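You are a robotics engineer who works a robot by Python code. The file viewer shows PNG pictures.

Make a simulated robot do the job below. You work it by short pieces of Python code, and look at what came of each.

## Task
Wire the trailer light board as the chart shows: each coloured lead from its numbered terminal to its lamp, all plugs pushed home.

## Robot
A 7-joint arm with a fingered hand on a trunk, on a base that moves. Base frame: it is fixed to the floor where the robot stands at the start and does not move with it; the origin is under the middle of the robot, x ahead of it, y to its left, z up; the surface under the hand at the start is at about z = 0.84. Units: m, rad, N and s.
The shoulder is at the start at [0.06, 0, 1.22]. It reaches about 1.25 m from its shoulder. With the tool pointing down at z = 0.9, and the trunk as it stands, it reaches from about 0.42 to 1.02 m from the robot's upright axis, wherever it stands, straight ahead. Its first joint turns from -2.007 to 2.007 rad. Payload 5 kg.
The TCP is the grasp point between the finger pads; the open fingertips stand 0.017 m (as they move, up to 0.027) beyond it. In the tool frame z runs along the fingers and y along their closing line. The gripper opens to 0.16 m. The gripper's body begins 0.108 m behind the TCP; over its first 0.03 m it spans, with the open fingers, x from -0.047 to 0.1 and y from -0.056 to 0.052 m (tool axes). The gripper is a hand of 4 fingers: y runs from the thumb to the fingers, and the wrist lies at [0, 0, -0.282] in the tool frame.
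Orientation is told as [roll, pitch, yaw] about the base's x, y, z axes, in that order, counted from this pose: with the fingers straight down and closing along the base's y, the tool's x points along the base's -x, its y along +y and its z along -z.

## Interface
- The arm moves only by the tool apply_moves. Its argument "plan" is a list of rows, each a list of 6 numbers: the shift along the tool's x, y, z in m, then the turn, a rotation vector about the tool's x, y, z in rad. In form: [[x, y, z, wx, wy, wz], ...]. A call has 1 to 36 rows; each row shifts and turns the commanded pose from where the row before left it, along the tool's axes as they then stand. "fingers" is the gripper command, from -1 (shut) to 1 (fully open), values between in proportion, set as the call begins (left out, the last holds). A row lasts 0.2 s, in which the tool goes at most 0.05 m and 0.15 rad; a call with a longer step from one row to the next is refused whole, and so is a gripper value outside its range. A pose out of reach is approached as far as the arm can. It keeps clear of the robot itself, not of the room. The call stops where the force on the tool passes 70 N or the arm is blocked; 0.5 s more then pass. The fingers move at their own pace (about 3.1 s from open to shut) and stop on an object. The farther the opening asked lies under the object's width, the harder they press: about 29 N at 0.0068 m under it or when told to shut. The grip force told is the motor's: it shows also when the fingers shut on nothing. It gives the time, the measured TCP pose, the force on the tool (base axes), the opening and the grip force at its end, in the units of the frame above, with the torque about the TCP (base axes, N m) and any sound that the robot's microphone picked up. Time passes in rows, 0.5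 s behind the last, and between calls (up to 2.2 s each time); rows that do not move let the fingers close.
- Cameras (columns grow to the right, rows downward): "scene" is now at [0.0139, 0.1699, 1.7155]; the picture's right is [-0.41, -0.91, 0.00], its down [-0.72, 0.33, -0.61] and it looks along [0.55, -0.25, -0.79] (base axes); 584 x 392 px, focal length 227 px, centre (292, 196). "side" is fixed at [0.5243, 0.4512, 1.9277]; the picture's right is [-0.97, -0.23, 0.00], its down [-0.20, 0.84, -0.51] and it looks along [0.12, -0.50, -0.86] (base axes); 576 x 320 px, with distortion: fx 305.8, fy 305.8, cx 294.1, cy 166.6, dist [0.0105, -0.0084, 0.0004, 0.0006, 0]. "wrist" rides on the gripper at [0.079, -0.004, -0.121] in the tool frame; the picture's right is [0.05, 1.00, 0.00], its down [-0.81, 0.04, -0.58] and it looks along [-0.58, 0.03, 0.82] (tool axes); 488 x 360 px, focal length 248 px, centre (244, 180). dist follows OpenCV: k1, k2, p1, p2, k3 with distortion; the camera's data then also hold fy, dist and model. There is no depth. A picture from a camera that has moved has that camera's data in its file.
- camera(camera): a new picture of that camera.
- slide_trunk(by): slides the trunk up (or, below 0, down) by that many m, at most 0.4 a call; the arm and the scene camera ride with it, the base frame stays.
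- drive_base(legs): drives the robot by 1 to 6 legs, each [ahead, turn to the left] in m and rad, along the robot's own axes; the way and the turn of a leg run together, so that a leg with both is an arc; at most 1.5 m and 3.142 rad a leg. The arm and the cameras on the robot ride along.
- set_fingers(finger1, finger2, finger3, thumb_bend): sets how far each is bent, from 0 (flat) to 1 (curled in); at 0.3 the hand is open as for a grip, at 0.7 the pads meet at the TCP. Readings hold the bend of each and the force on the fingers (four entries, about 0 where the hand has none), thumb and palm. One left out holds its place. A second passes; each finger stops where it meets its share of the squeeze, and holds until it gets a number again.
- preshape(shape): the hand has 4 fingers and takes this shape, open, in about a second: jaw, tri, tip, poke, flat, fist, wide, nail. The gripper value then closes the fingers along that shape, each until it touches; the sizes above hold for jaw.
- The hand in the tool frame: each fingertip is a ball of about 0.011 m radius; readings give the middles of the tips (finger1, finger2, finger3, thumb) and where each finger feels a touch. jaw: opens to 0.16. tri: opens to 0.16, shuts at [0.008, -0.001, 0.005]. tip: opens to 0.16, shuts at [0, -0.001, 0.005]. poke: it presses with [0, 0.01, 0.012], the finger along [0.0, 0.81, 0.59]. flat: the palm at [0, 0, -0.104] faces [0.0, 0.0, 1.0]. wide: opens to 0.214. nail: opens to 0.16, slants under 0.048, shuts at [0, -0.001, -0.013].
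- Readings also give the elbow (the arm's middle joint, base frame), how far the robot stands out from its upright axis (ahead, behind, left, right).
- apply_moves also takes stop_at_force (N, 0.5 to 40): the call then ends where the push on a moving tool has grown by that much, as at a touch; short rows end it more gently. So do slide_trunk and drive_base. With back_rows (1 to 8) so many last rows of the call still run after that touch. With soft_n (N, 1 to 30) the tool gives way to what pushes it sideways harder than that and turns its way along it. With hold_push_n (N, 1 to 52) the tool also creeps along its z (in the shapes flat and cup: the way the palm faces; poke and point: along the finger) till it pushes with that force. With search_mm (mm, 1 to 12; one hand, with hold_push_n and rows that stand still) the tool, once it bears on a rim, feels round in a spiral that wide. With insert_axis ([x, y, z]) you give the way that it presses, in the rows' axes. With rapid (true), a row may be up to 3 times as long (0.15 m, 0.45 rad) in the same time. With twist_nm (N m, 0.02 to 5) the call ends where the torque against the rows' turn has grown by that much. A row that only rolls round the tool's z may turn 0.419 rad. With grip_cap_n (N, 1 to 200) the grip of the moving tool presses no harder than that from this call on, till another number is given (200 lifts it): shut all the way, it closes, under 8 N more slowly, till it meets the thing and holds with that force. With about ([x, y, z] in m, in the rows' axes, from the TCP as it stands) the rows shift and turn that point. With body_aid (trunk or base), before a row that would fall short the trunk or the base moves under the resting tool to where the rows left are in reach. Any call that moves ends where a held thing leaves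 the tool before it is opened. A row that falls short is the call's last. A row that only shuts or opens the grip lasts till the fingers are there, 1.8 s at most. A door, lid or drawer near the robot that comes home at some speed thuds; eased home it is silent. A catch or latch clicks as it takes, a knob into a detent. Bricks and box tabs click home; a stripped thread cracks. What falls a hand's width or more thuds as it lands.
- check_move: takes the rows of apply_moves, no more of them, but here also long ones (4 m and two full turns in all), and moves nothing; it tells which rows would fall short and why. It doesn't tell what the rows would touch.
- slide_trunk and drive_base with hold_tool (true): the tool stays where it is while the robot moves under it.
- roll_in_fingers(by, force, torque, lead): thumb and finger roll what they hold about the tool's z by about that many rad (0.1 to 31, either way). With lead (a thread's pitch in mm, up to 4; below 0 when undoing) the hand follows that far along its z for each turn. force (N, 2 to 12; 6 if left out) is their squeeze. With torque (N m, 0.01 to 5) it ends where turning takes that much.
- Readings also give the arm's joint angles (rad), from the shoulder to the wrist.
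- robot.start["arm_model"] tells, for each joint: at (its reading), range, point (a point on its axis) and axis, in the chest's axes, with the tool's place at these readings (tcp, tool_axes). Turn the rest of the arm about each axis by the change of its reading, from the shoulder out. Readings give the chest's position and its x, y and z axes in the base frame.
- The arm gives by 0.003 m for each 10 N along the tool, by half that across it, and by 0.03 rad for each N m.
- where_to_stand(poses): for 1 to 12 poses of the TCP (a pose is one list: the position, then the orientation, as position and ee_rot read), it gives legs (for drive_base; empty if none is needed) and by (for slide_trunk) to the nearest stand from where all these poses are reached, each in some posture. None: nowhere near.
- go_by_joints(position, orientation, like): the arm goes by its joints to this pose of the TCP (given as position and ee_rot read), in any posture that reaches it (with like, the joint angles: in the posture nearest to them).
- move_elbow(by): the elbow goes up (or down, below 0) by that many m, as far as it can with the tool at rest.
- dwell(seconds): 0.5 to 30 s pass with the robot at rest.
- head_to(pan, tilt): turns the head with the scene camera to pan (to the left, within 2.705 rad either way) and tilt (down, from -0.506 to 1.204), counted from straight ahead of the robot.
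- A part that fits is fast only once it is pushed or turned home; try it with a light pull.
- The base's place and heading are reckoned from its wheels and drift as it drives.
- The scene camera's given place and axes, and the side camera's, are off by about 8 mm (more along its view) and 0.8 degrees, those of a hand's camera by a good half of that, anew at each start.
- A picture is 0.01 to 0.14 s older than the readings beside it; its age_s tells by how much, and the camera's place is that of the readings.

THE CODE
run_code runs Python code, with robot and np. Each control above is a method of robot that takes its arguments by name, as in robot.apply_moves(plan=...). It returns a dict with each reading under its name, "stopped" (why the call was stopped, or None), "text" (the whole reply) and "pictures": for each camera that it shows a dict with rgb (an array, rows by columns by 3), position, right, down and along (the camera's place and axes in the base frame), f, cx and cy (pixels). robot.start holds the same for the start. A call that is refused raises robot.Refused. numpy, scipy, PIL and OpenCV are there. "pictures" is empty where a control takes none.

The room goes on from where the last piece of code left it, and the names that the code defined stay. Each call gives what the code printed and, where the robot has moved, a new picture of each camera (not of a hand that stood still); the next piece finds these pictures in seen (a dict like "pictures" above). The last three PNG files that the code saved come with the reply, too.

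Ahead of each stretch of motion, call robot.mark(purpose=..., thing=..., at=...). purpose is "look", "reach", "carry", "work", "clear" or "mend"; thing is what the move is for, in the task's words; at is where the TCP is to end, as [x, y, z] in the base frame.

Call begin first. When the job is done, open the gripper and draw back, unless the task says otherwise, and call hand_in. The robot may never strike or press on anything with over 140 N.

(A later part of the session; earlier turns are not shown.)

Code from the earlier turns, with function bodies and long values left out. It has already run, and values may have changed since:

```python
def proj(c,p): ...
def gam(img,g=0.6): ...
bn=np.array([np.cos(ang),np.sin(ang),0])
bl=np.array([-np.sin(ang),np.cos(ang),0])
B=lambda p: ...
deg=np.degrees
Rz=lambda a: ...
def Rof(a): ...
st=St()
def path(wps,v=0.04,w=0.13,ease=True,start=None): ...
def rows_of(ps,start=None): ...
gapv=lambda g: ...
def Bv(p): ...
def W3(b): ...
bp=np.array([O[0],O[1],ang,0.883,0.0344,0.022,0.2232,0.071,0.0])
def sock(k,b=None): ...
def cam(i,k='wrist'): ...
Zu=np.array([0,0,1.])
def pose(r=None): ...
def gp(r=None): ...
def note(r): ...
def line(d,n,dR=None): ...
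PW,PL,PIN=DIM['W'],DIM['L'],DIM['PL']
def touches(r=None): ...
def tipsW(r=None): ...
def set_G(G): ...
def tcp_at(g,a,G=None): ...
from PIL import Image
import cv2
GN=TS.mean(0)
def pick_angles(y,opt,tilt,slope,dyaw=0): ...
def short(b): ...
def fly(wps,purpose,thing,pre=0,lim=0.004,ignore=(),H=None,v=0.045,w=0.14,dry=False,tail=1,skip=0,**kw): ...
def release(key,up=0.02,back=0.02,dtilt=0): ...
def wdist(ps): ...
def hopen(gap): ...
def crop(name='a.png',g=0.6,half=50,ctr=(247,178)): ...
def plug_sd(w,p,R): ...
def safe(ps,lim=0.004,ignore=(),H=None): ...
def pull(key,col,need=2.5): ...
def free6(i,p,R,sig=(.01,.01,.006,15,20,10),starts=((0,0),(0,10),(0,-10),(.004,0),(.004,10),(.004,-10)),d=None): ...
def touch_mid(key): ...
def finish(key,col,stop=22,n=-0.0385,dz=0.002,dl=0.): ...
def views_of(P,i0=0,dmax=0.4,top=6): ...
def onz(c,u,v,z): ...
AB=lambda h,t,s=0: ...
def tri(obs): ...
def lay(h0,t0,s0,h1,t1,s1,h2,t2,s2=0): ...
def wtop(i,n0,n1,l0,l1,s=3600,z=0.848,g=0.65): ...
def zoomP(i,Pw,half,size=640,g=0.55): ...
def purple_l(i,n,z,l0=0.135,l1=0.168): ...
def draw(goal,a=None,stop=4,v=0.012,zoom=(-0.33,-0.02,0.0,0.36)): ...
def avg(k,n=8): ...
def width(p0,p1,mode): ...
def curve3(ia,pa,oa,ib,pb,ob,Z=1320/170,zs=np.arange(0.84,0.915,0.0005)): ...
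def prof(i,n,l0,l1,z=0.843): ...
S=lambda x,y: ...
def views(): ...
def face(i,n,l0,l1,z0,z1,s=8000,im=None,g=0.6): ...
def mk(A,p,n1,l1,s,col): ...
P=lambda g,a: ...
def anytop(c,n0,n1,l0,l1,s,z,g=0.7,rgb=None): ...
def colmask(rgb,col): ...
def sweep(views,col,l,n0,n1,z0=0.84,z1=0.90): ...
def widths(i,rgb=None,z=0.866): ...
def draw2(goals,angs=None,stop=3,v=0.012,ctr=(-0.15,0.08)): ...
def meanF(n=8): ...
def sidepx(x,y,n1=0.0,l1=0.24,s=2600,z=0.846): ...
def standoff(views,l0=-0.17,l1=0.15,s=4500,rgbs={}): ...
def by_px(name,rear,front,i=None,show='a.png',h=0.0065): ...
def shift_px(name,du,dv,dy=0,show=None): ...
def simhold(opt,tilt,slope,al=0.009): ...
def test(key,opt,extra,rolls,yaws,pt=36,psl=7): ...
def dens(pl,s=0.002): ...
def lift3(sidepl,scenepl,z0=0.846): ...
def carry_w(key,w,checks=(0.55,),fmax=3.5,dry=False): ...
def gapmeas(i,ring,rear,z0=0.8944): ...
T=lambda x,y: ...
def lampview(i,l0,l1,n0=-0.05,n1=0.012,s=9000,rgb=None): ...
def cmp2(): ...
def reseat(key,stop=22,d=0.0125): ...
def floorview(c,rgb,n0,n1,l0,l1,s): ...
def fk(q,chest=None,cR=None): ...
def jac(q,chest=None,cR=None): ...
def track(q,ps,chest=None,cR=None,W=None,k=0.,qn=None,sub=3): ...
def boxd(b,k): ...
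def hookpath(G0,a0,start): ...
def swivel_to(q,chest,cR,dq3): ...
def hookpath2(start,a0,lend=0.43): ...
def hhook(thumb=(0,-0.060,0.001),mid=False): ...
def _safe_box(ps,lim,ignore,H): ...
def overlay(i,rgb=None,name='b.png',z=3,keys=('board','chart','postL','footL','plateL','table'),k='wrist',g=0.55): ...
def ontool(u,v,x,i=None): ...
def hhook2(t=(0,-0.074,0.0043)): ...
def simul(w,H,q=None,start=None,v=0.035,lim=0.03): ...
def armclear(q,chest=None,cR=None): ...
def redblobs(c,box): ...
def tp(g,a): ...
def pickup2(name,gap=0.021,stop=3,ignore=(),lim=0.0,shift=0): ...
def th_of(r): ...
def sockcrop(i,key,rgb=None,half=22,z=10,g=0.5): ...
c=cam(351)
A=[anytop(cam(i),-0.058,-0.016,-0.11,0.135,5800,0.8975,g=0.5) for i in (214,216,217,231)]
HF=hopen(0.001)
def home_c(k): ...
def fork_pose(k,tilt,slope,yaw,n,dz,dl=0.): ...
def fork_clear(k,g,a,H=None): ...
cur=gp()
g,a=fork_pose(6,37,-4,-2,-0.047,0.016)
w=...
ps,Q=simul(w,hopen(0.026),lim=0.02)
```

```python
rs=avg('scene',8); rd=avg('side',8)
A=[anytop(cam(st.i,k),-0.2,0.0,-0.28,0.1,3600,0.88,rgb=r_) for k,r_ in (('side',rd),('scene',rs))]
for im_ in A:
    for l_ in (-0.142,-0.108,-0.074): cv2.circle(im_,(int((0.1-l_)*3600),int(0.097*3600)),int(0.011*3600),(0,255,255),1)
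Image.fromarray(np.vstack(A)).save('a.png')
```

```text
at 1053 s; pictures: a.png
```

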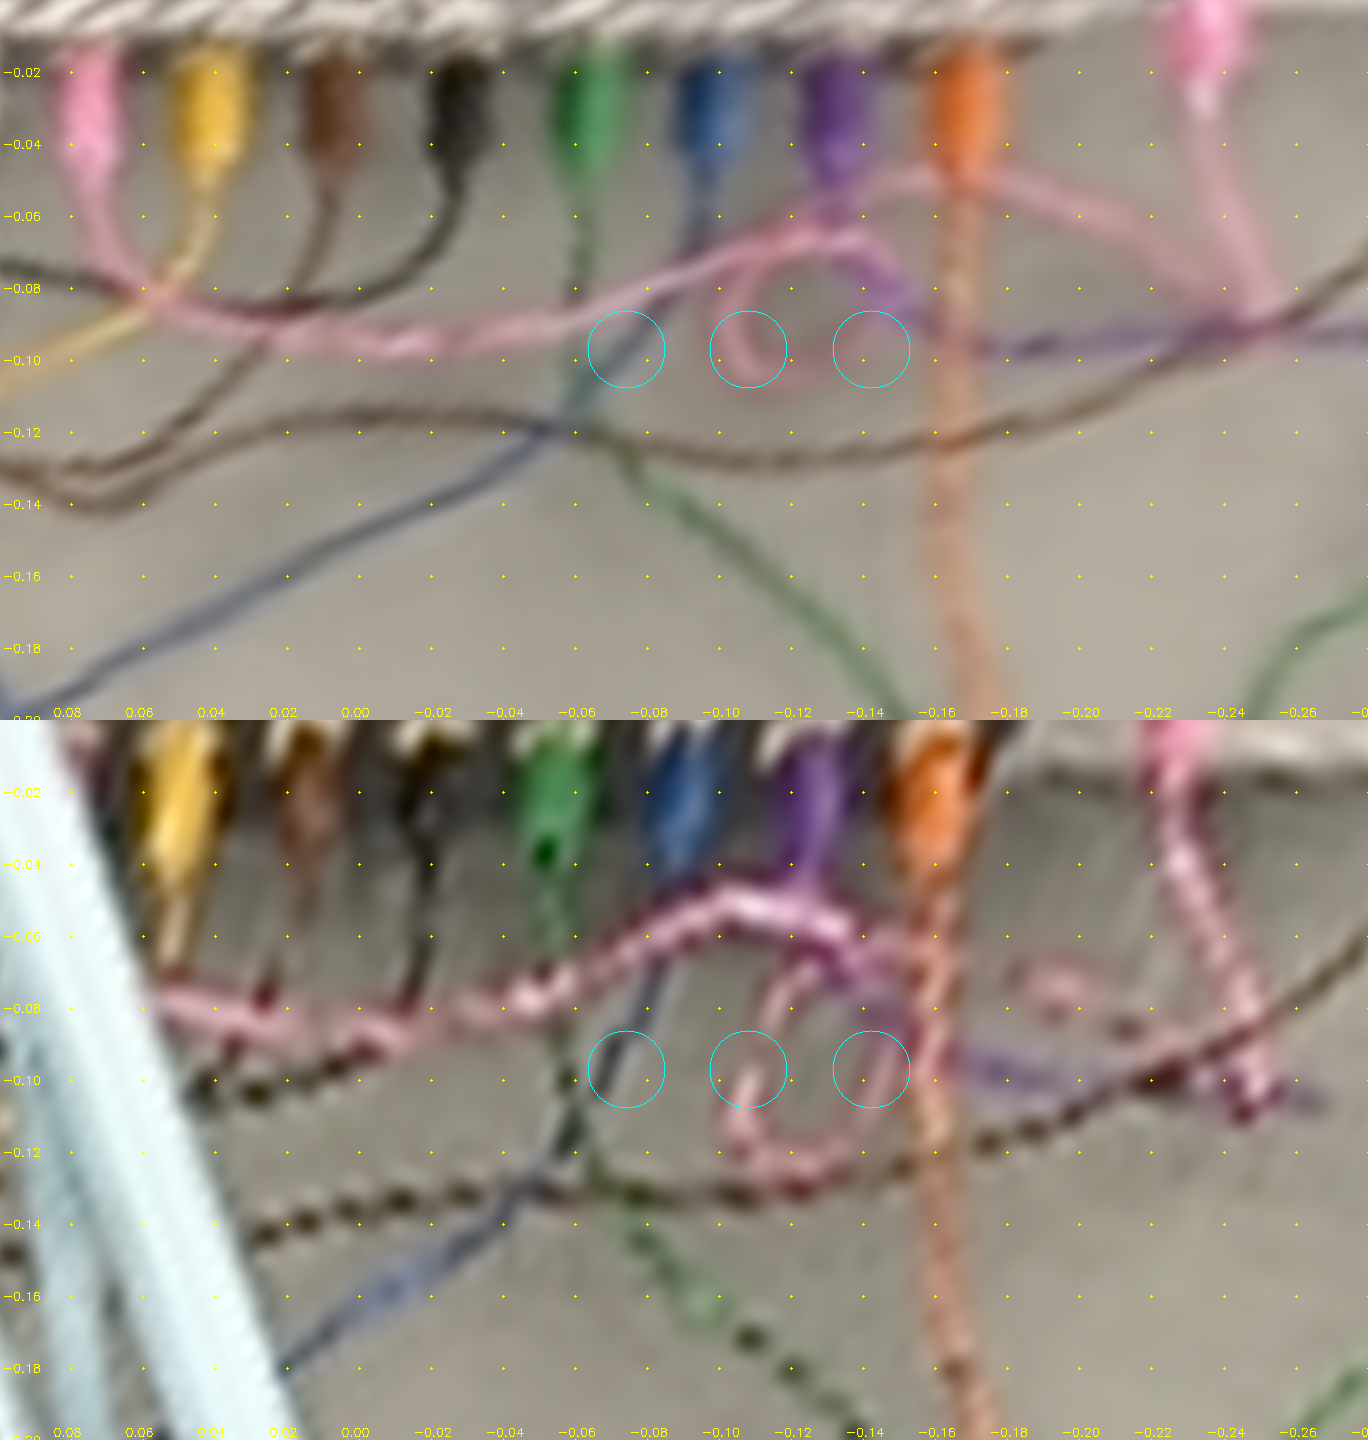

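```python
release('LSTOP')
g,a=fork_pose(6,37,-3.5,-2,-0.046,0.017)
w=[(W3([-0.075,0.29,0.945]),st.a*0.65+a*0.35),(W3([-0.08,0.06,0.948]),a),(g+Zu*0.014-bn*0.003,a),(g,a)]
st.thing='black lead'
fly(w,'reach','black lead: its plug at terminal 6, to press it fully home',H=HF,lim=0.001,skip=1,tail=2,v=0.04,fingers=gapv(0.001))
print(st.r['fingertips'],st.r['bend'],st.r.get('touch')); crop(half=60)
Image.fromarray(anytop(cam(st.i),-0.075,-0.016,-0.11,0.135,5800,0.8975,g=0.5,rgb=avg('wrist',8))).save('b.png')
```

```text
[366] t 1054.5 stop None | G [0.7616 0.1688 0.9166] B [-0.0576  0.3609  0.9166] angerr [-0.15  0.06 -0.03] read-cam [0.4 1.3 0.5] F [-0.1, 1.3, -0.5] M [-0.05, 0.01, 0.02] gap 0.0243 gf 0.0 ff [0.1, 0.0, 0.0, 0.1, 0.0, 0.1]
    q [-0.553, 0.803, -0.206, 2.079, 0.668, -0.494, 1.576] elb [0.3966, 0.1966, 1.5348]
[367] t 1057.5 stop None | G [ 0.6884 -0.2014  0.9124] B [-0.0664 -0.0164  0.9124] angerr [-0.09 -0.06  0.32] read-cam [-0.1  0.2 -0.3] F [0.3, -0.1, -1.3] M [-0.01, 0.0, -0.01] gap 0.0 gf 28.6 ff [0.0, 0.0, 0.1, 0.0, 0.0, 0.1]
    q [0.311, 0.705, -0.03, 2.218, -0.166, -0.431, 1.665] elb [0.3991, -0.1088, 1.5701]
    ['mean force: [-0.06, 0.14, -0.34]']
[[0.0304, 0.0946, 0.004], [0.0004, 0.0053, -0.013], [-0.0302, 0.0941, 0.0051], [0.0004, -0.0099, -0.015]] [0.27, 0.76, 0.27, 0.86] None
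at 1058 s; pictures: scene, wrist, side, a.png, b.png
```

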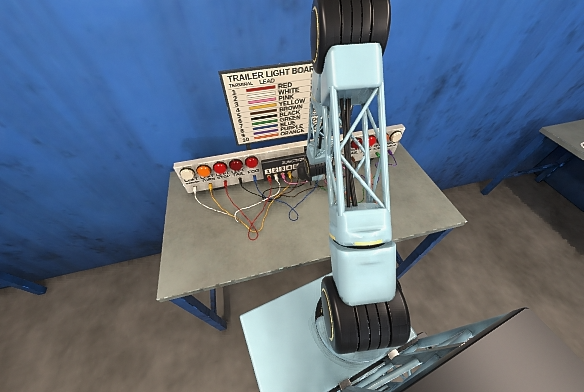

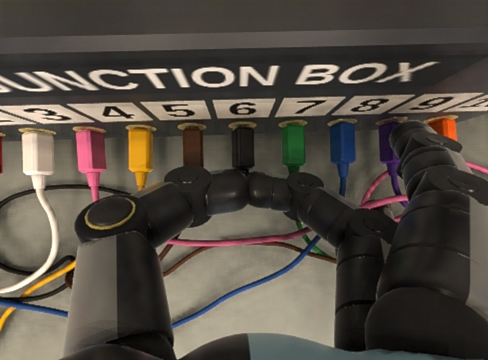

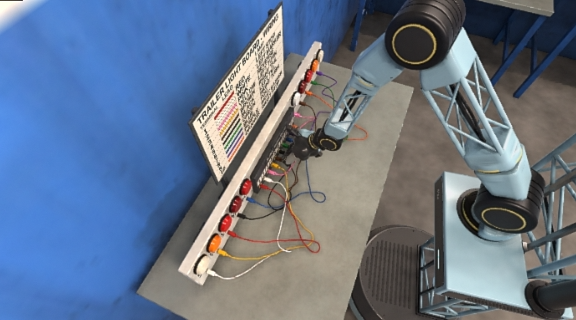

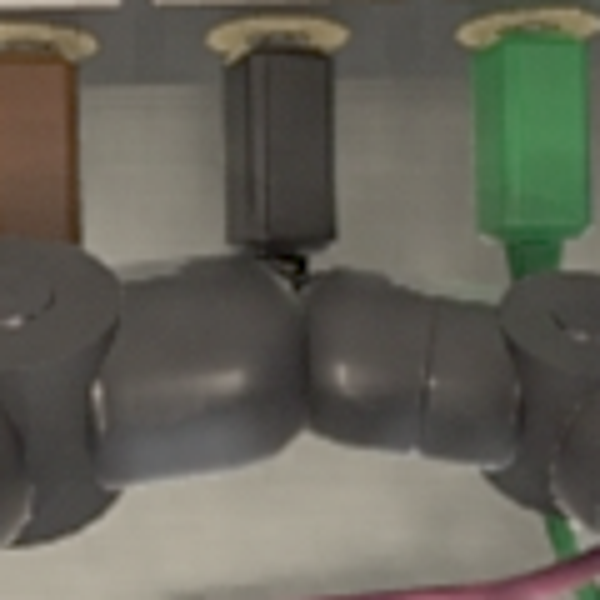

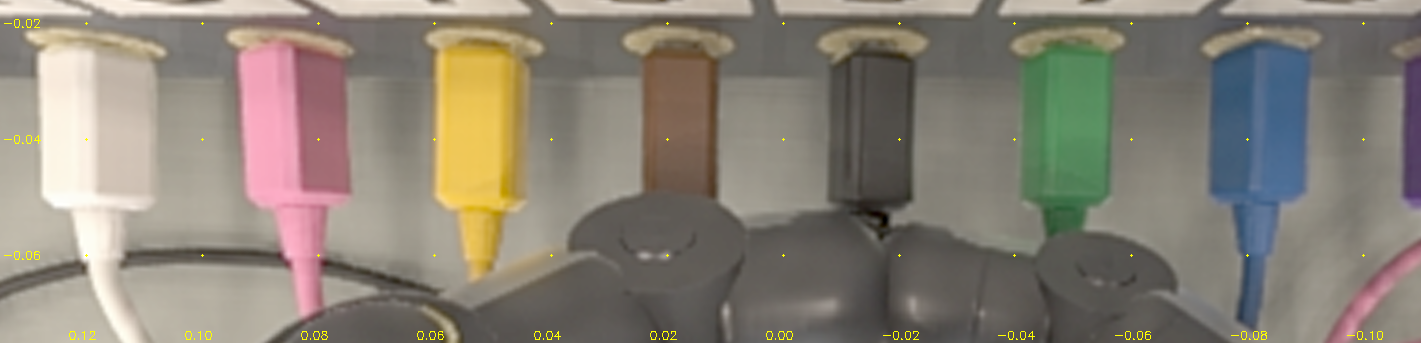

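```python
print(Bv(tipsW()).round(4))
robot.mark(purpose='reach',thing='black lead: its plug at terminal 6, to press it fully home',at=tcp_at(*fork_pose(6,37,-4.5,-2,-0.037,0.0105)))
set_G(GN); g,a=fork_pose(6,37,-4.5,-2,-0.045,0.015,dl=0.001)
r=robot.apply_moves(plan=[[0.]*6]*2+rows_of(path([(g,a)],0.004,0.05,ease=False))+[[0.]*6],fingers=gapv(0.005)); st.a=np.array(a); note(r)
print(r['fingertips'],r['bend'],r.get('touch')); print(Bv(tipsW()).round(4)); crop(half=60)
```

```text
[[-0.0392 -0.1151  0.9172]
 [-0.0667 -0.0235  0.9128]
 [-0.0868 -0.111   0.8799]
 [-0.0668 -0.0083  0.9144]]
[368] t 1059.4 stop None | G [ 0.6888 -0.201   0.9088] B [-0.0661 -0.016   0.9088] angerr [ 0.09  0.24 -0.23] read-cam [-0.8  1.3 -1. ] F [0.7, 0.7, 0.0] M [-0.01, -0.01, 0.01] gap 0.0036 gf 0.0 ff [0.0, 0.0, 0.0, 0.0, 0.0, 0.1]
    q [0.328, 0.71, -0.01, 2.215, -0.173, -0.428, 1.679] elb [0.3989, -0.1158, 1.5664]
[[0.03, 0.1254, -0.0149], [-0.0003, 0.013, -0.0107], [-0.0302, 0.1212, -0.0124], [0.0, -0.0146, -0.0137]] [0.01, 0.73, 0.02, 0.86] None
[[-0.054  -0.145   0.9258]
 [-0.0663 -0.0308  0.9067]
 [-0.1002 -0.1361  0.888 ]
 [-0.0656 -0.0032  0.9098]]
at 1059 s; pictures: scene, wrist, side, a.png
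```

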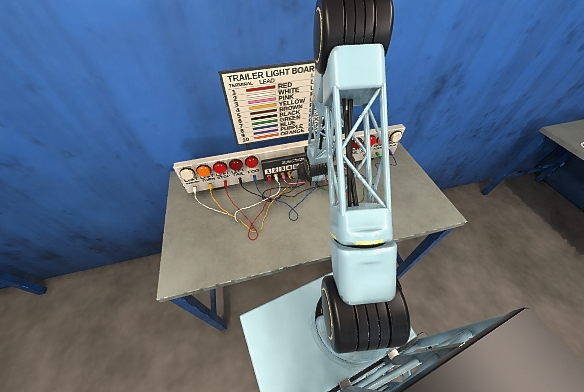

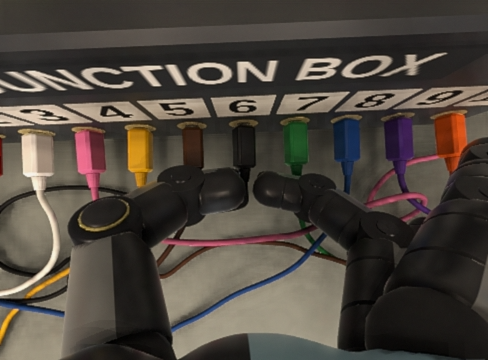

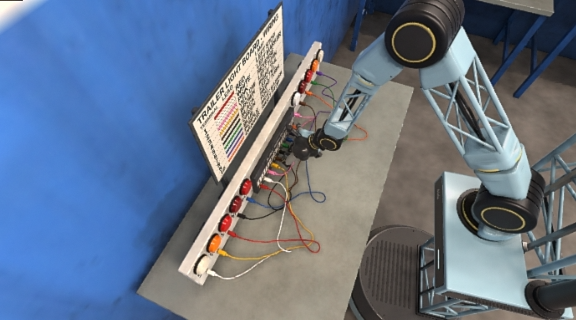

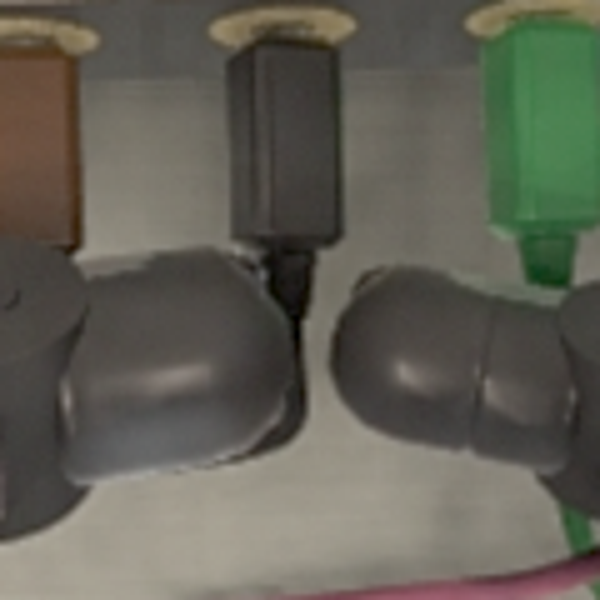

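```python
c=cam(st.i); print('cam',B(np.array(c['position'])))
print('black rear',B(onz(c,244.4,166,0.894)),'gap',B(onz(c,249.4,190,0.908)),'G',B(gp()),'sock',B(sock(6)))
Image.fromarray(anytop(c,-0.075,-0.016,-0.075,0.1,8000,0.8944,g=0.45,rgb=avg('wrist',8))).save('b.png')
```

```text
cam [-0.0647 -0.0141  1.0573]
black rear [-0.0505 -0.0154  0.894 ] gap [-0.0664 -0.0177  0.908 ] G [-0.0661 -0.016   0.9088] sock [-0.0221 -0.017   0.8946]
at 1059 s; pictures: b.png
```

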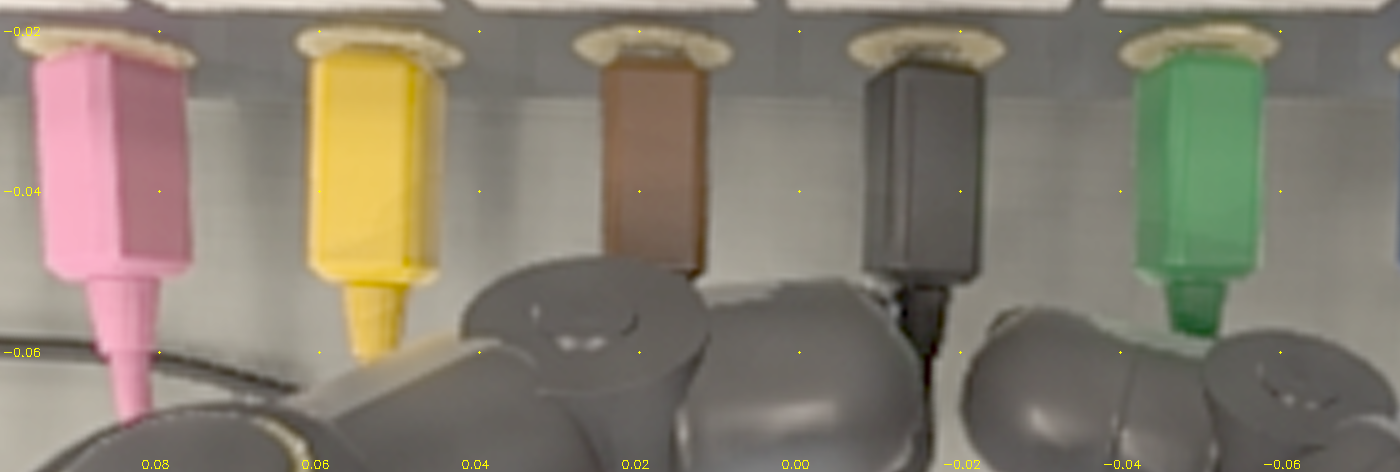

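```python
def touchB():
    P0,R=pose(); return {n:(Bv(np.array([P0+R@np.array(t)]))[0]*1e3).round(1).tolist() for n,t in zip(('f1','f2','f3','th'),touches()) if t is not None}
g,a=fork_pose(6,37,-4.5,-2,-0.046,0.010,dl=0.0033)
robot.mark(purpose='work',thing='black lead: press its plug fully home at terminal 6',at=tcp_at(g+bn*0.009,a))
d=g-gp(); rows=line(d,2)+line(bn*0.013,7)
r=robot.apply_moves(plan=rows,stop_at_force=3); note(r); print(touchB()); crop(half=60)
```

```text
[369] t 1061.4 stop stopped in row 7: the force on the tool changed by as much as was asked; the commanded pose now lies on the row's line, as far along as the tool got | G [ 0.6931 -0.1987  0.904 ] B [-0.0623 -0.0129  0.904 ] angerr [-0.02  0.12 -0.23] read-cam [-1.6  1.3  0.3] F [-0.4, 0.3, 0.1] M [-0.03, -0.02, -0.03] gap 0.005 gf 0.1 ff [0.0, 0.5, 0.0, 0.1, 0.3, 0.0]
    q [0.321, 0.723, -0.012, 2.206, -0.162, -0.431, 1.676] elb [0.4041, -0.1178, 1.5593]
    ['touch: [-, [0.0064, 0.0051, -0.0024], -, -]', "stopped in row 7: the force on the tool changed by as much as was asked; the commanded pose now lies on the row's line, as far along as the tool got"]
{'f2': [-51.5, -20.7, 899.4]}
at 1061 s; pictures: scene, wrist, side, a.png
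```

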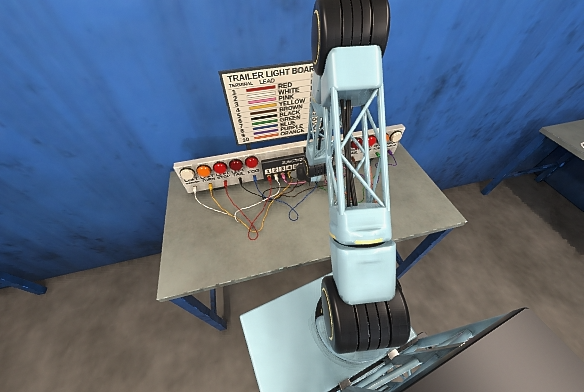

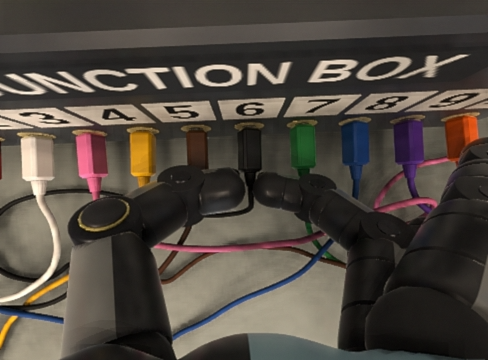

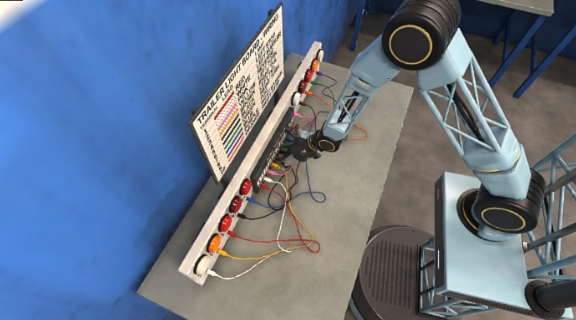

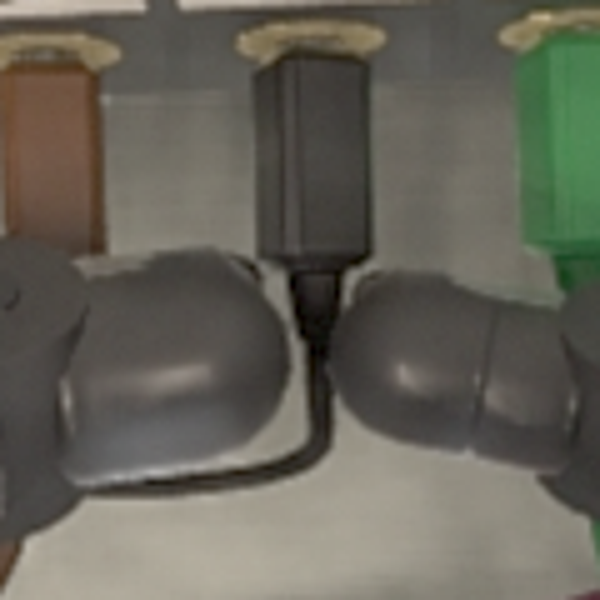

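```python
rows=line(-Zu*0.0015,1)+line(bn*0.009,6)+[[0.]*6]
r=robot.apply_moves(plan=rows,stop_at_force=13); note(r); print(touchB()); crop(half=60)
Image.fromarray(anytop(cam(st.i),-0.06,-0.016,-0.075,0.1,8000,0.8944,g=0.45,rgb=avg('wrist',8))).save('b.png')
```

```text
[370] t 1063.5 stop stopped in row 8: the force on the tool changed by as much as was asked; the commanded pose now lies on the row's line, as far along as the tool got | G [ 0.6933 -0.2001  0.9014] B [-0.0618 -0.0143  0.9014] angerr [ 0.12  0.13 -0.27] read-cam [-0.4  0.5  1.5] F [-3.7, 1.1, 0.6] M [-0.01, -0.02, 0.0] gap 0.005 gf 0.0 ff [0.1, 4.0, 0.1, 0.0, 0.0, 0.1]
    q [0.325, 0.728, -0.009, 2.203, -0.161, -0.431, 1.672] elb [0.4035, -0.1161, 1.5614]
    ['touch: [-, [0.0061, 0.0058, -0.001], -, -]', "stopped in row 8: the force on the tool changed by as much as was asked; the commanded pose now lies on the row's line, as far along as the tool got"]
{'f2': [-50.6, -22.7, 895.5]}
at 1063 s; pictures: scene, wrist, side, a.png, b.png
```

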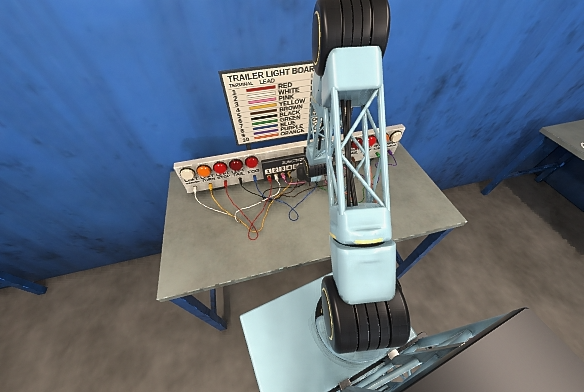

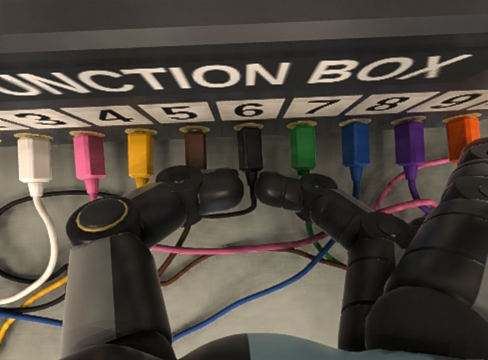

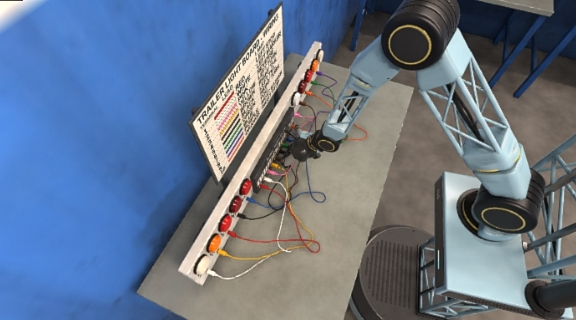

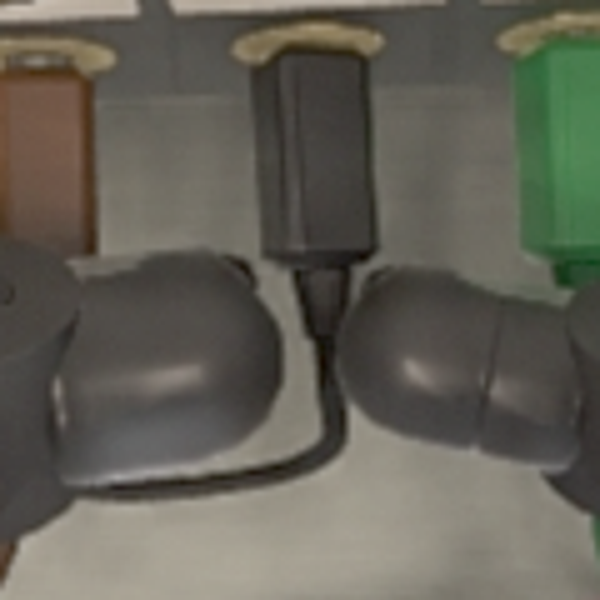

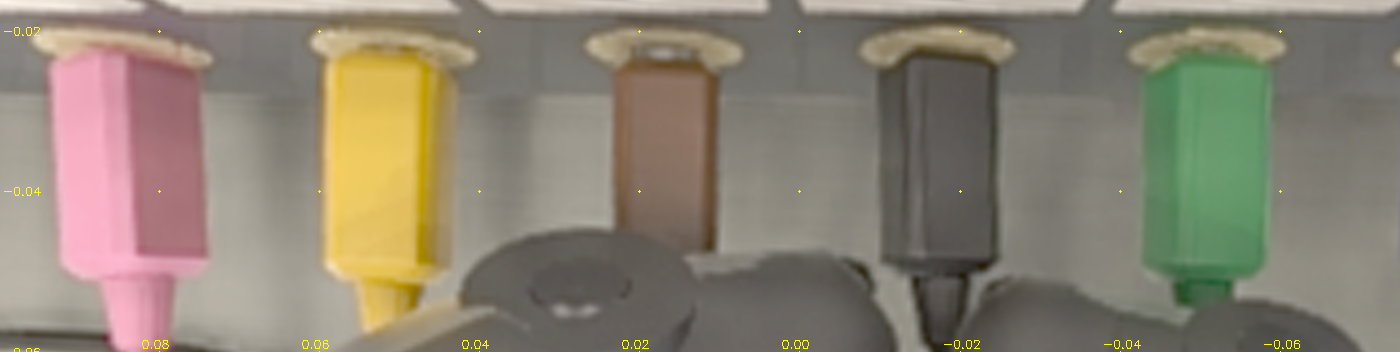

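```python
def fork_to(dl,thing):
    cur=gp(); a=st.a.copy(); nb=B(cur)
    g=cur-bn*0.005+bl*dl+Zu*0.001
    w=[(cur-bn*0.005+Zu*0.010,a),(cur-bn*0.007+bl*dl*0.5+Zu*0.021,a),(g+Zu*0.010-bn*0.001,a),(g,a)]
    rows=rows_of(path(w,0.008,0.1,ease=False))
    robot.mark(purpose='reach',thing=thing,at=tcp_at(g,a))
    r=robot.apply_moves(plan=rows+[[0.]*6],stop_at_force=9); note(r); print(touchB()); crop(half=60)
fork_to(0.033,'brown lead: its plug at terminal 5, to press it fully home')
```

```text
[371] t 1066.4 stop None | G [ 0.6973 -0.1667  0.9032] B [-0.0636  0.0193  0.9032] angerr [ 0.07  0.14 -0.17] read-cam [-0.8  1.2  0.2] F [0.2, 0.3, -0.2] M [0.01, 0.0, 0.03] gap 0.0053 gf 0.1 ff [0.0, 0.0, 0.0, 0.0, 0.1, 0.1]
    q [0.248, 0.721, -0.021, 2.218, -0.079, -0.44, 1.655] elb [0.411, -0.0911, 1.5654]
{}
at 1066 s; pictures: scene, wrist, side, a.png
```

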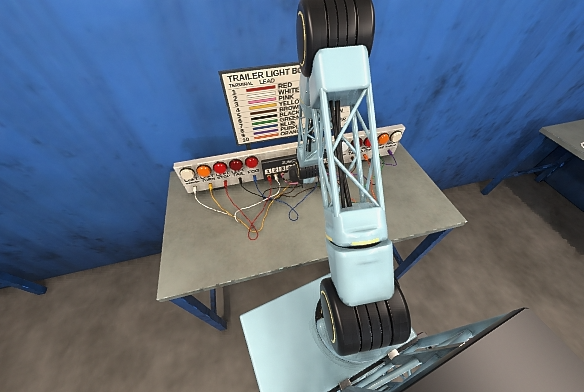

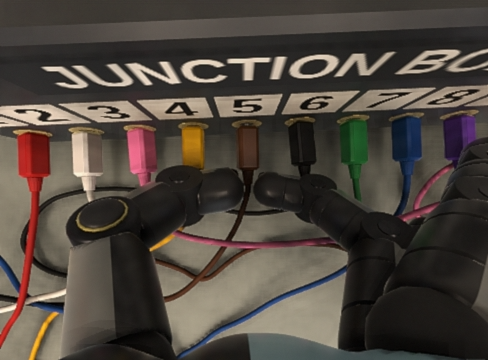

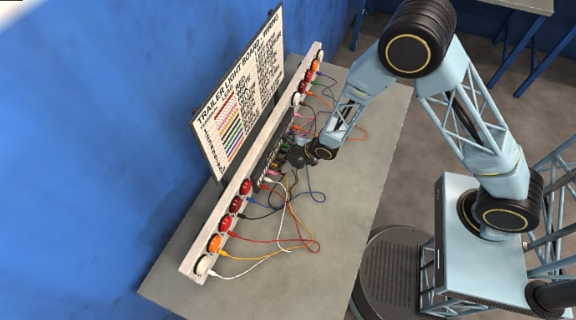

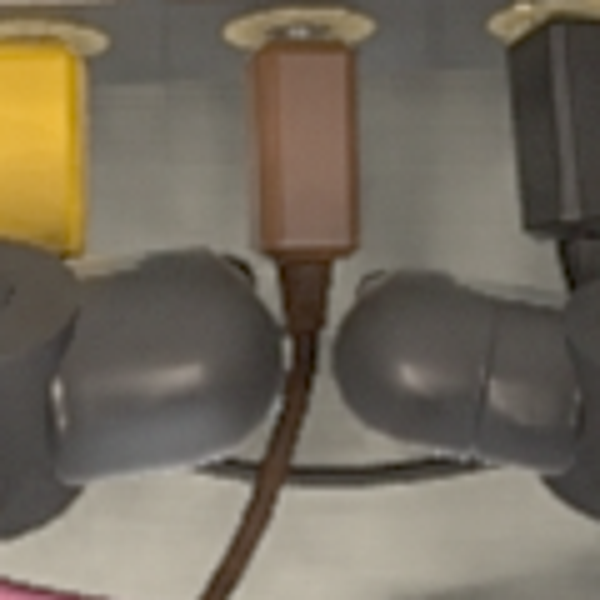

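```python
def fork_push(thing,dl=0.0,dz=0.0,d=0.012):
    robot.mark(purpose='work',thing=thing,at=[float(x) for x in pose()[0]+bn*0.003])
    rows=line(bl*dl+Zu*dz+bn*0.001,1)+line(bn*d,8)+[[0.]*6]
    r=robot.apply_moves(plan=rows,stop_at_force=13); note(r); print(touchB()); crop(half=60)
    Image.fromarray(anytop(cam(st.i),-0.06,-0.016,-0.065,0.11,8000,0.8944,g=0.45,rgb=avg('wrist',8))).save('b.png')
fork_push('brown lead: press its plug fully home at terminal 5',dl=0.001,dz=-0.0012,d=0.011)
```

```text
[372] t 1068.8 stop stopped in row 9: the force on the tool changed by as much as was asked; the commanded pose now lies on the row's line, as far along as the tool got | G [ 0.7002 -0.1677  0.9032] B [-0.0606  0.0188  0.9032] angerr [ 0.09  0.14 -0.32] read-cam [-3.1 -0.3 -0.4] F [-6.0, -0.2, 1.2] M [-0.01, -0.04, -0.06] gap 0.0028 gf 0.0 ff [0.1, 6.0, 0.0, 0.0, 0.1, 0.0]
    q [0.251, 0.724, -0.017, 2.211, -0.075, -0.435, 1.651] elb [0.4122, -0.0915, 1.5619]
    ['touch: [-, [0.0062, 0.0055, -0.0012], -, -]', "stopped in row 9: the force on the tool changed by as much as was asked; the commanded pose now lies on the row's line, as far along as the tool got"]
{'f2': [-49.4, 10.6, 897.5]}
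at 1069 s; pictures: scene, wrist, side, a.png, b.png
```

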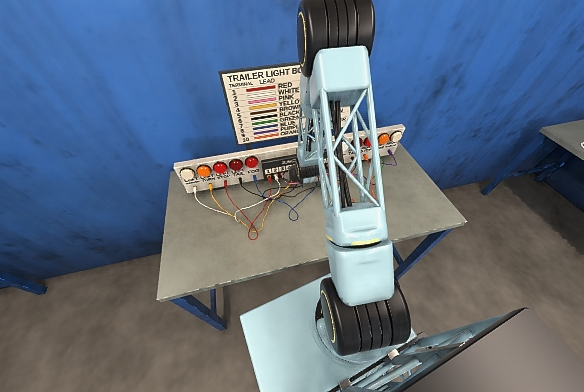

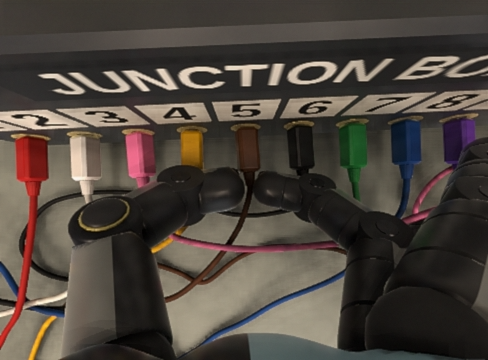

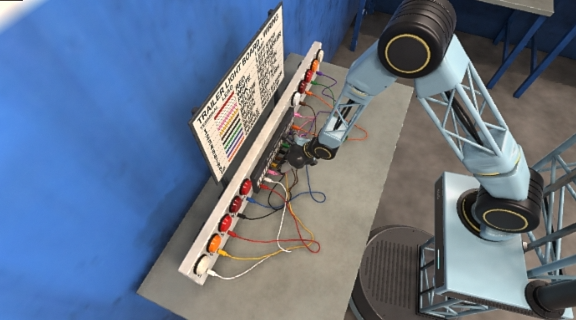

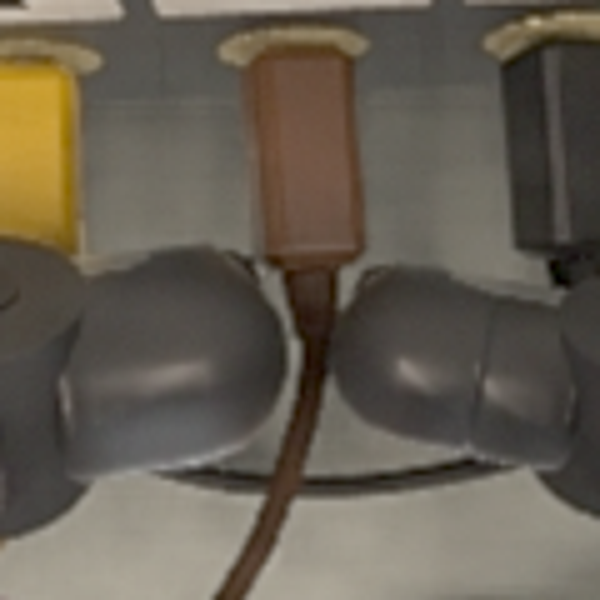

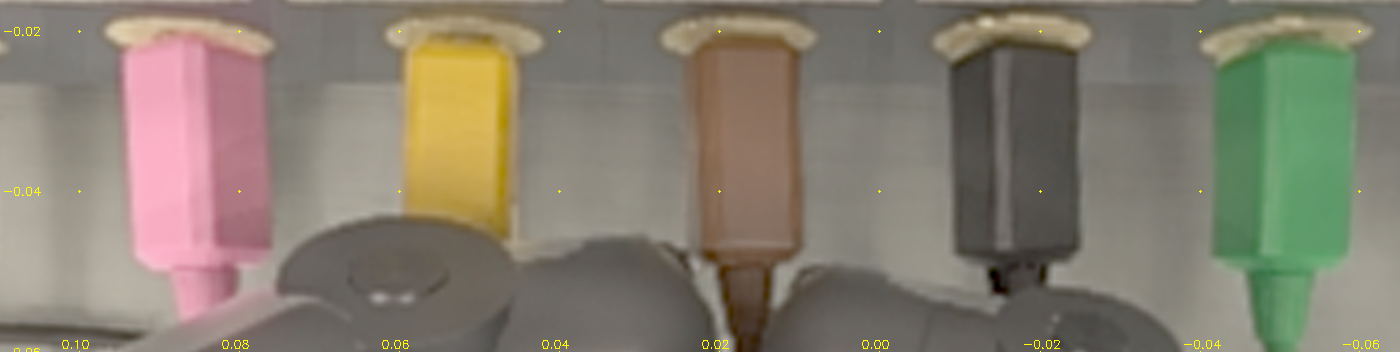

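```python
fork_to(0.0342,'yellow lead: its plug at terminal 4, to press it fully home')
```

```text
[373] t 1072.0 stop None | G [ 0.7017 -0.1337  0.9037] B [-0.0649  0.0526  0.9037] angerr [-0.07  0.16  0.33] read-cam [0.  1.9 0.3] F [0.6, -0.1, 1.7] M [-0.03, 0.01, -0.01] gap 0.0044 gf 0.0 ff [0.1, 0.1, 0.0, 0.0, 0.1, 0.0]
    q [0.176, 0.719, -0.026, 2.225, 0.002, -0.442, 1.632] elb [0.4158, -0.0619, 1.5646]
{}
at 1072 s; pictures: scene, wrist, side, a.png
```

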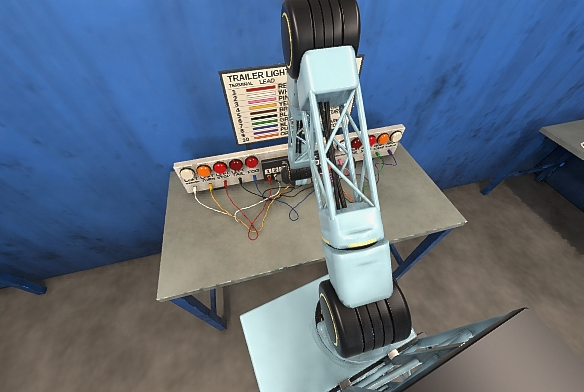

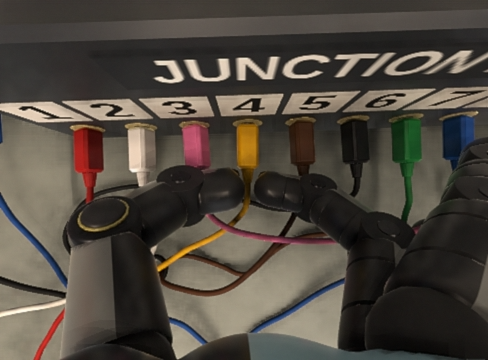

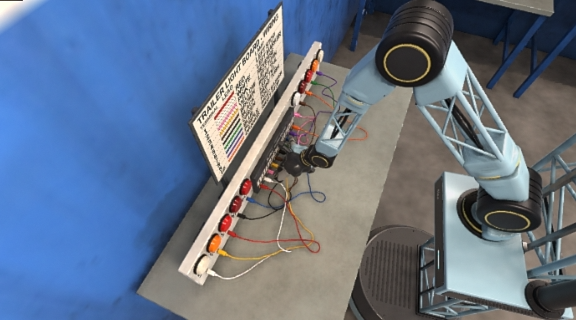

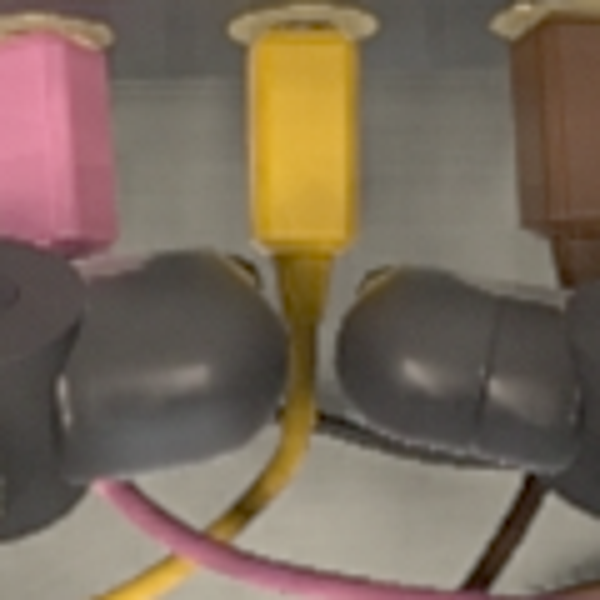

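```python
fork_push('yellow lead: press its plug fully home at terminal 4',dl=0.0018,dz=-0.0013,d=0.012)
rgb=avg('wrist',10)
Image.fromarray(anytop(cam(st.i),-0.06,-0.016,-0.11,0.17,5200,0.8944,g=0.45,rgb=rgb)).save('b.png')
```

```text
[374] t 1074.2 stop stopped in row 8: the force on the tool changed by as much as was asked; the commanded pose now lies on the row's line, as far along as the tool got | G [ 0.7054 -0.132   0.9029] B [-0.0616  0.0549  0.9029] angerr [0.07 0.26 0.27] read-cam [-1.2  1.4 -0.2] F [-4.1, 0.0, 1.6] M [-0.03, 0.03, 0.0] gap 0.0047 gf 0.1 ff [0.1, 2.8, 0.0, 0.0, 1.0, 0.0]
    q [0.176, 0.723, -0.023, 2.218, 0.007, -0.44, 1.628] elb [0.4157, -0.067, 1.5615]
    ['touch: [-, [0.006, 0.0066, -0.0014], -, [-0.0055, -0.0294, -0.006]]', "stopped in row 8: the force on the tool changed by as much as was asked; the commanded pose now lies on the row's line, as far along as the tool got"]
{'f2': [-50.6, 45.8, 897.2], 'th': [-59.8, 82.6, 894.7]}
at 1074 s; pictures: scene, wrist, side, a.png, b.png
```

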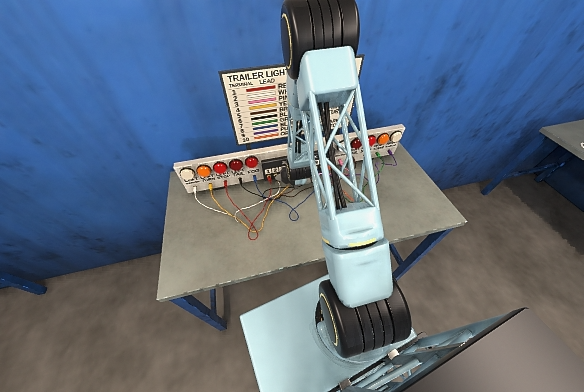

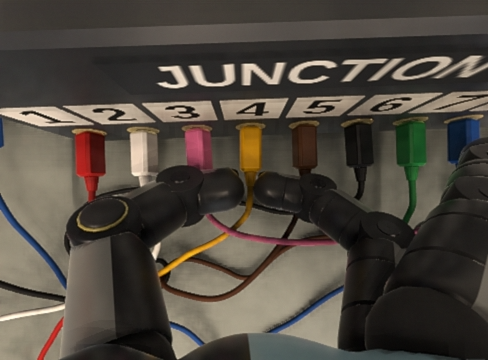

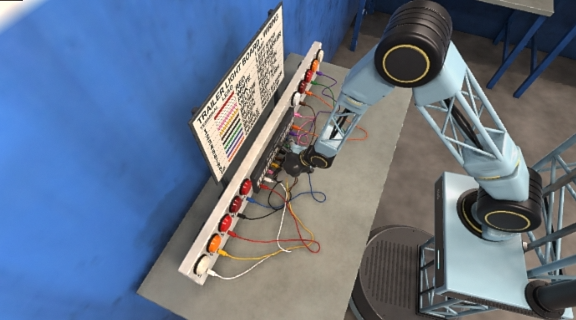

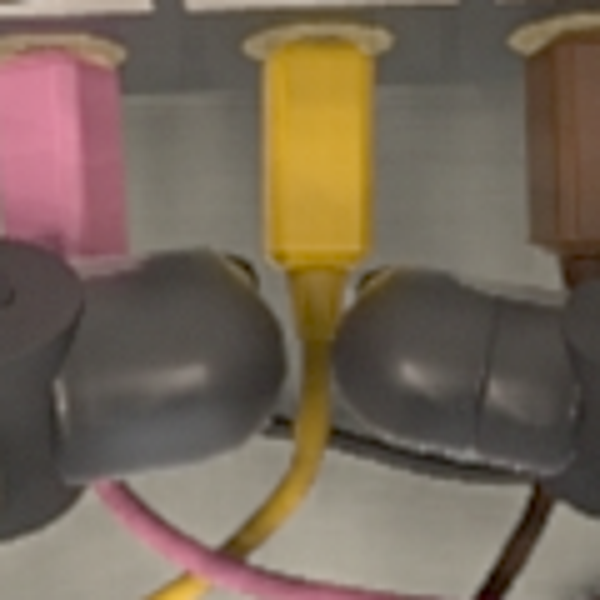

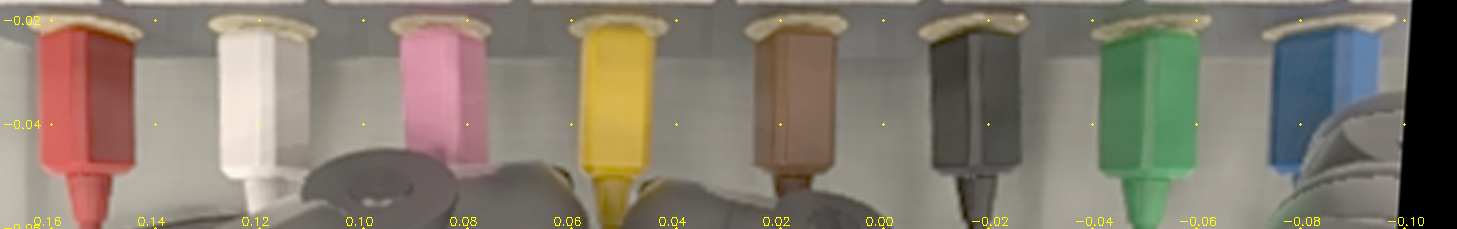

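```python
set_G(GN); cur=gp(); a=st.a.copy(); end=W3([-0.17,0.05,1.06]); ae=np.array([a[0],-37,0,3.])
w=[(cur-bn*0.002+Zu*0.007,a),(cur-bn*0.012+Zu*0.035,a),(end,ae)]
ps=path(w,0.03,0.1); print(len(ps),short(safe(ps[1:],0.01,(),hopen(0.005))),wdist(ps))
Q=track(np.array(st.r['joint angles']),ps); print(Q[-1].round(2),armclear(Q[-1])[0])
rows=line(-bn*0.002+Zu*0.007,1)+line(-bn*0.008+Zu*0.022,1)
P0,R=pose(); s1=(P0-bn*0.010+Zu*0.029,R)
rows2=rows_of(path([(end,ae)],0.03,0.1,start=s1),start=s1)
t=robot.check_move(plan=rows+rows2)['text']; print(t[:100]); assert t.startswith('every row is in reach')
robot.mark(purpose='clear',thing='trailer light board',at=tcp_at(end,ae))
r=robot.apply_moves(plan=rows); print(r['force'],r['stopped'],r['finger forces'])
r=robot.apply_moves(plan=rows2+[[0.]*6]*4,fingers=1); st.a=ae; note(r)
```

```text
9 {} 0.39280755069687034
[ 0.02  0.27 -0.18  2.48  0.13 -0.26  1.5 ] {'chart': np.float64(0.3302659382610878), 'board': np.float64(0.36051016777248035), 'wall': np.float64(0.5062659382610878), 'lampsL': np.float64(0.3589170466354478), 'postL': np.float64(0.3593315649833701)}
every row is in reach
fingertips at the last pose, as now bent (base frame): [[0.588, -0.244, 1.084]
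[-0.9, 0.0, -0.4] None [0.1, 0.0, 0.0, 0.0, 0.1, 0.1]
[375] t 1077.9 stop None | G [ 0.5971 -0.1148  1.0591] B [-0.1712  0.0533  1.0591] angerr [ 0.2  -0.27  0.1 ] read-cam [-0.8  2.2 -1. ] F [0.2, 0.1, 0.9] M [-0.01, 0.0, -0.02] gap 0.1594 gf 0.0 ff [0.1, 0.0, 0.0, 0.0, 0.1, 0.1]
    q [0.045, 0.276, -0.141, 2.491, 0.148, -0.269, 1.482] elb [0.2349, -0.0144, 1.6862]
    ['mean force: [-0.22, -0.25, 0.18]']
at 1078 s; pictures: scene, wrist, side
```

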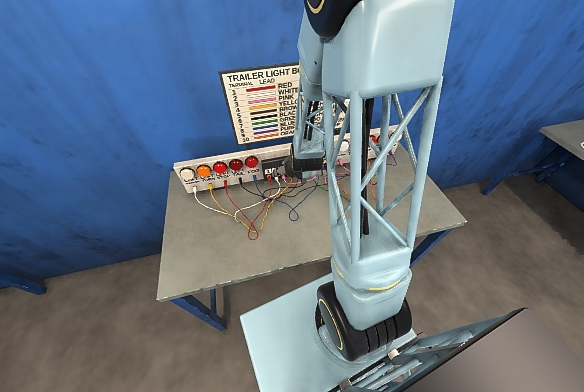

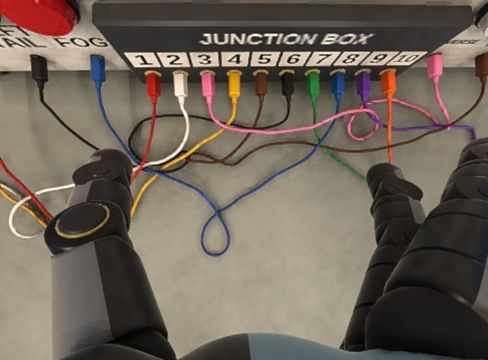

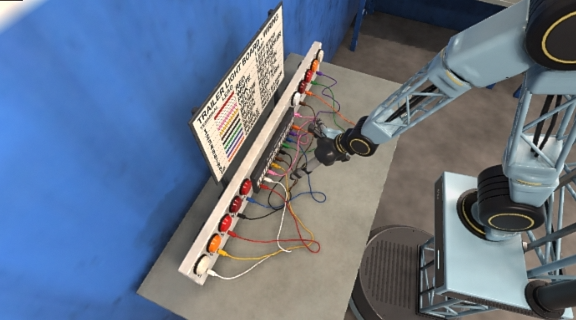

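```python
rgb=avg('wrist',12)
top=np.array(Image.fromarray(gam(rgb,0.6)).resize((1464,420),Image.BICUBIC,box=(0,10,488,150)))
mid_=anytop(cam(st.i),-0.065,0.01,-0.31,0.31,2362,0.8944,g=0.5,rgb=rgb)[:,:1464]
mid_=np.pad(mid_,((0,0),(0,1464-mid_.shape[1]),(0,0)))
Image.fromarray(np.vstack([top,mid_])).save('a.png')
def front(c,l0,l1,z0,z1,n,s,rgb=None,g=0.8):
    L,Z=np.meshgrid(np.arange(l1,l0,-1/s),np.arange(z1,z0,-1/s)); Pw=W3([n,0,0])+L[...,None]*bl+Z[...,None]*Zu
    uv=proj(c,Pw.reshape(-1,3)).reshape(*L.shape,2).astype(np.float32)
    return cv2.remap(gam(c['rgb'] if rgb is None else rgb,g),uv[...,0],uv[...,1],cv2.INTER_CUBIC)
ch=np.mean([front(cam(i,'scene'),-0.29,0.29,1.02,1.38,0.06,1600).astype(float) for i in (348,349,352,353,354,355,360,361)],0).astype(np.uint8)
Image.fromarray(ch).save('b.png')
rd=avg('side',10); rs=avg('scene',10)
S=anytop(cam(st.i,'side'),-0.42,0.06,-0.58,0.58,1250,0.87,g=0.9,rgb=rd)
F=front(cam(364,'scene'),-0.58,0.58,0.82,1.04,0.0,1250); F2=front(cam(st.i,'scene'),-0.58,0.58,0.82,1.04,0.0,1250,rgb=rs)
Image.fromarray(np.vstack([S,F[:,:S.shape[1]],F2[:,:S.shape[1]]])).save('c.png')
```

```text
at 1078 s; pictures: a.png, b.png, c.png
```

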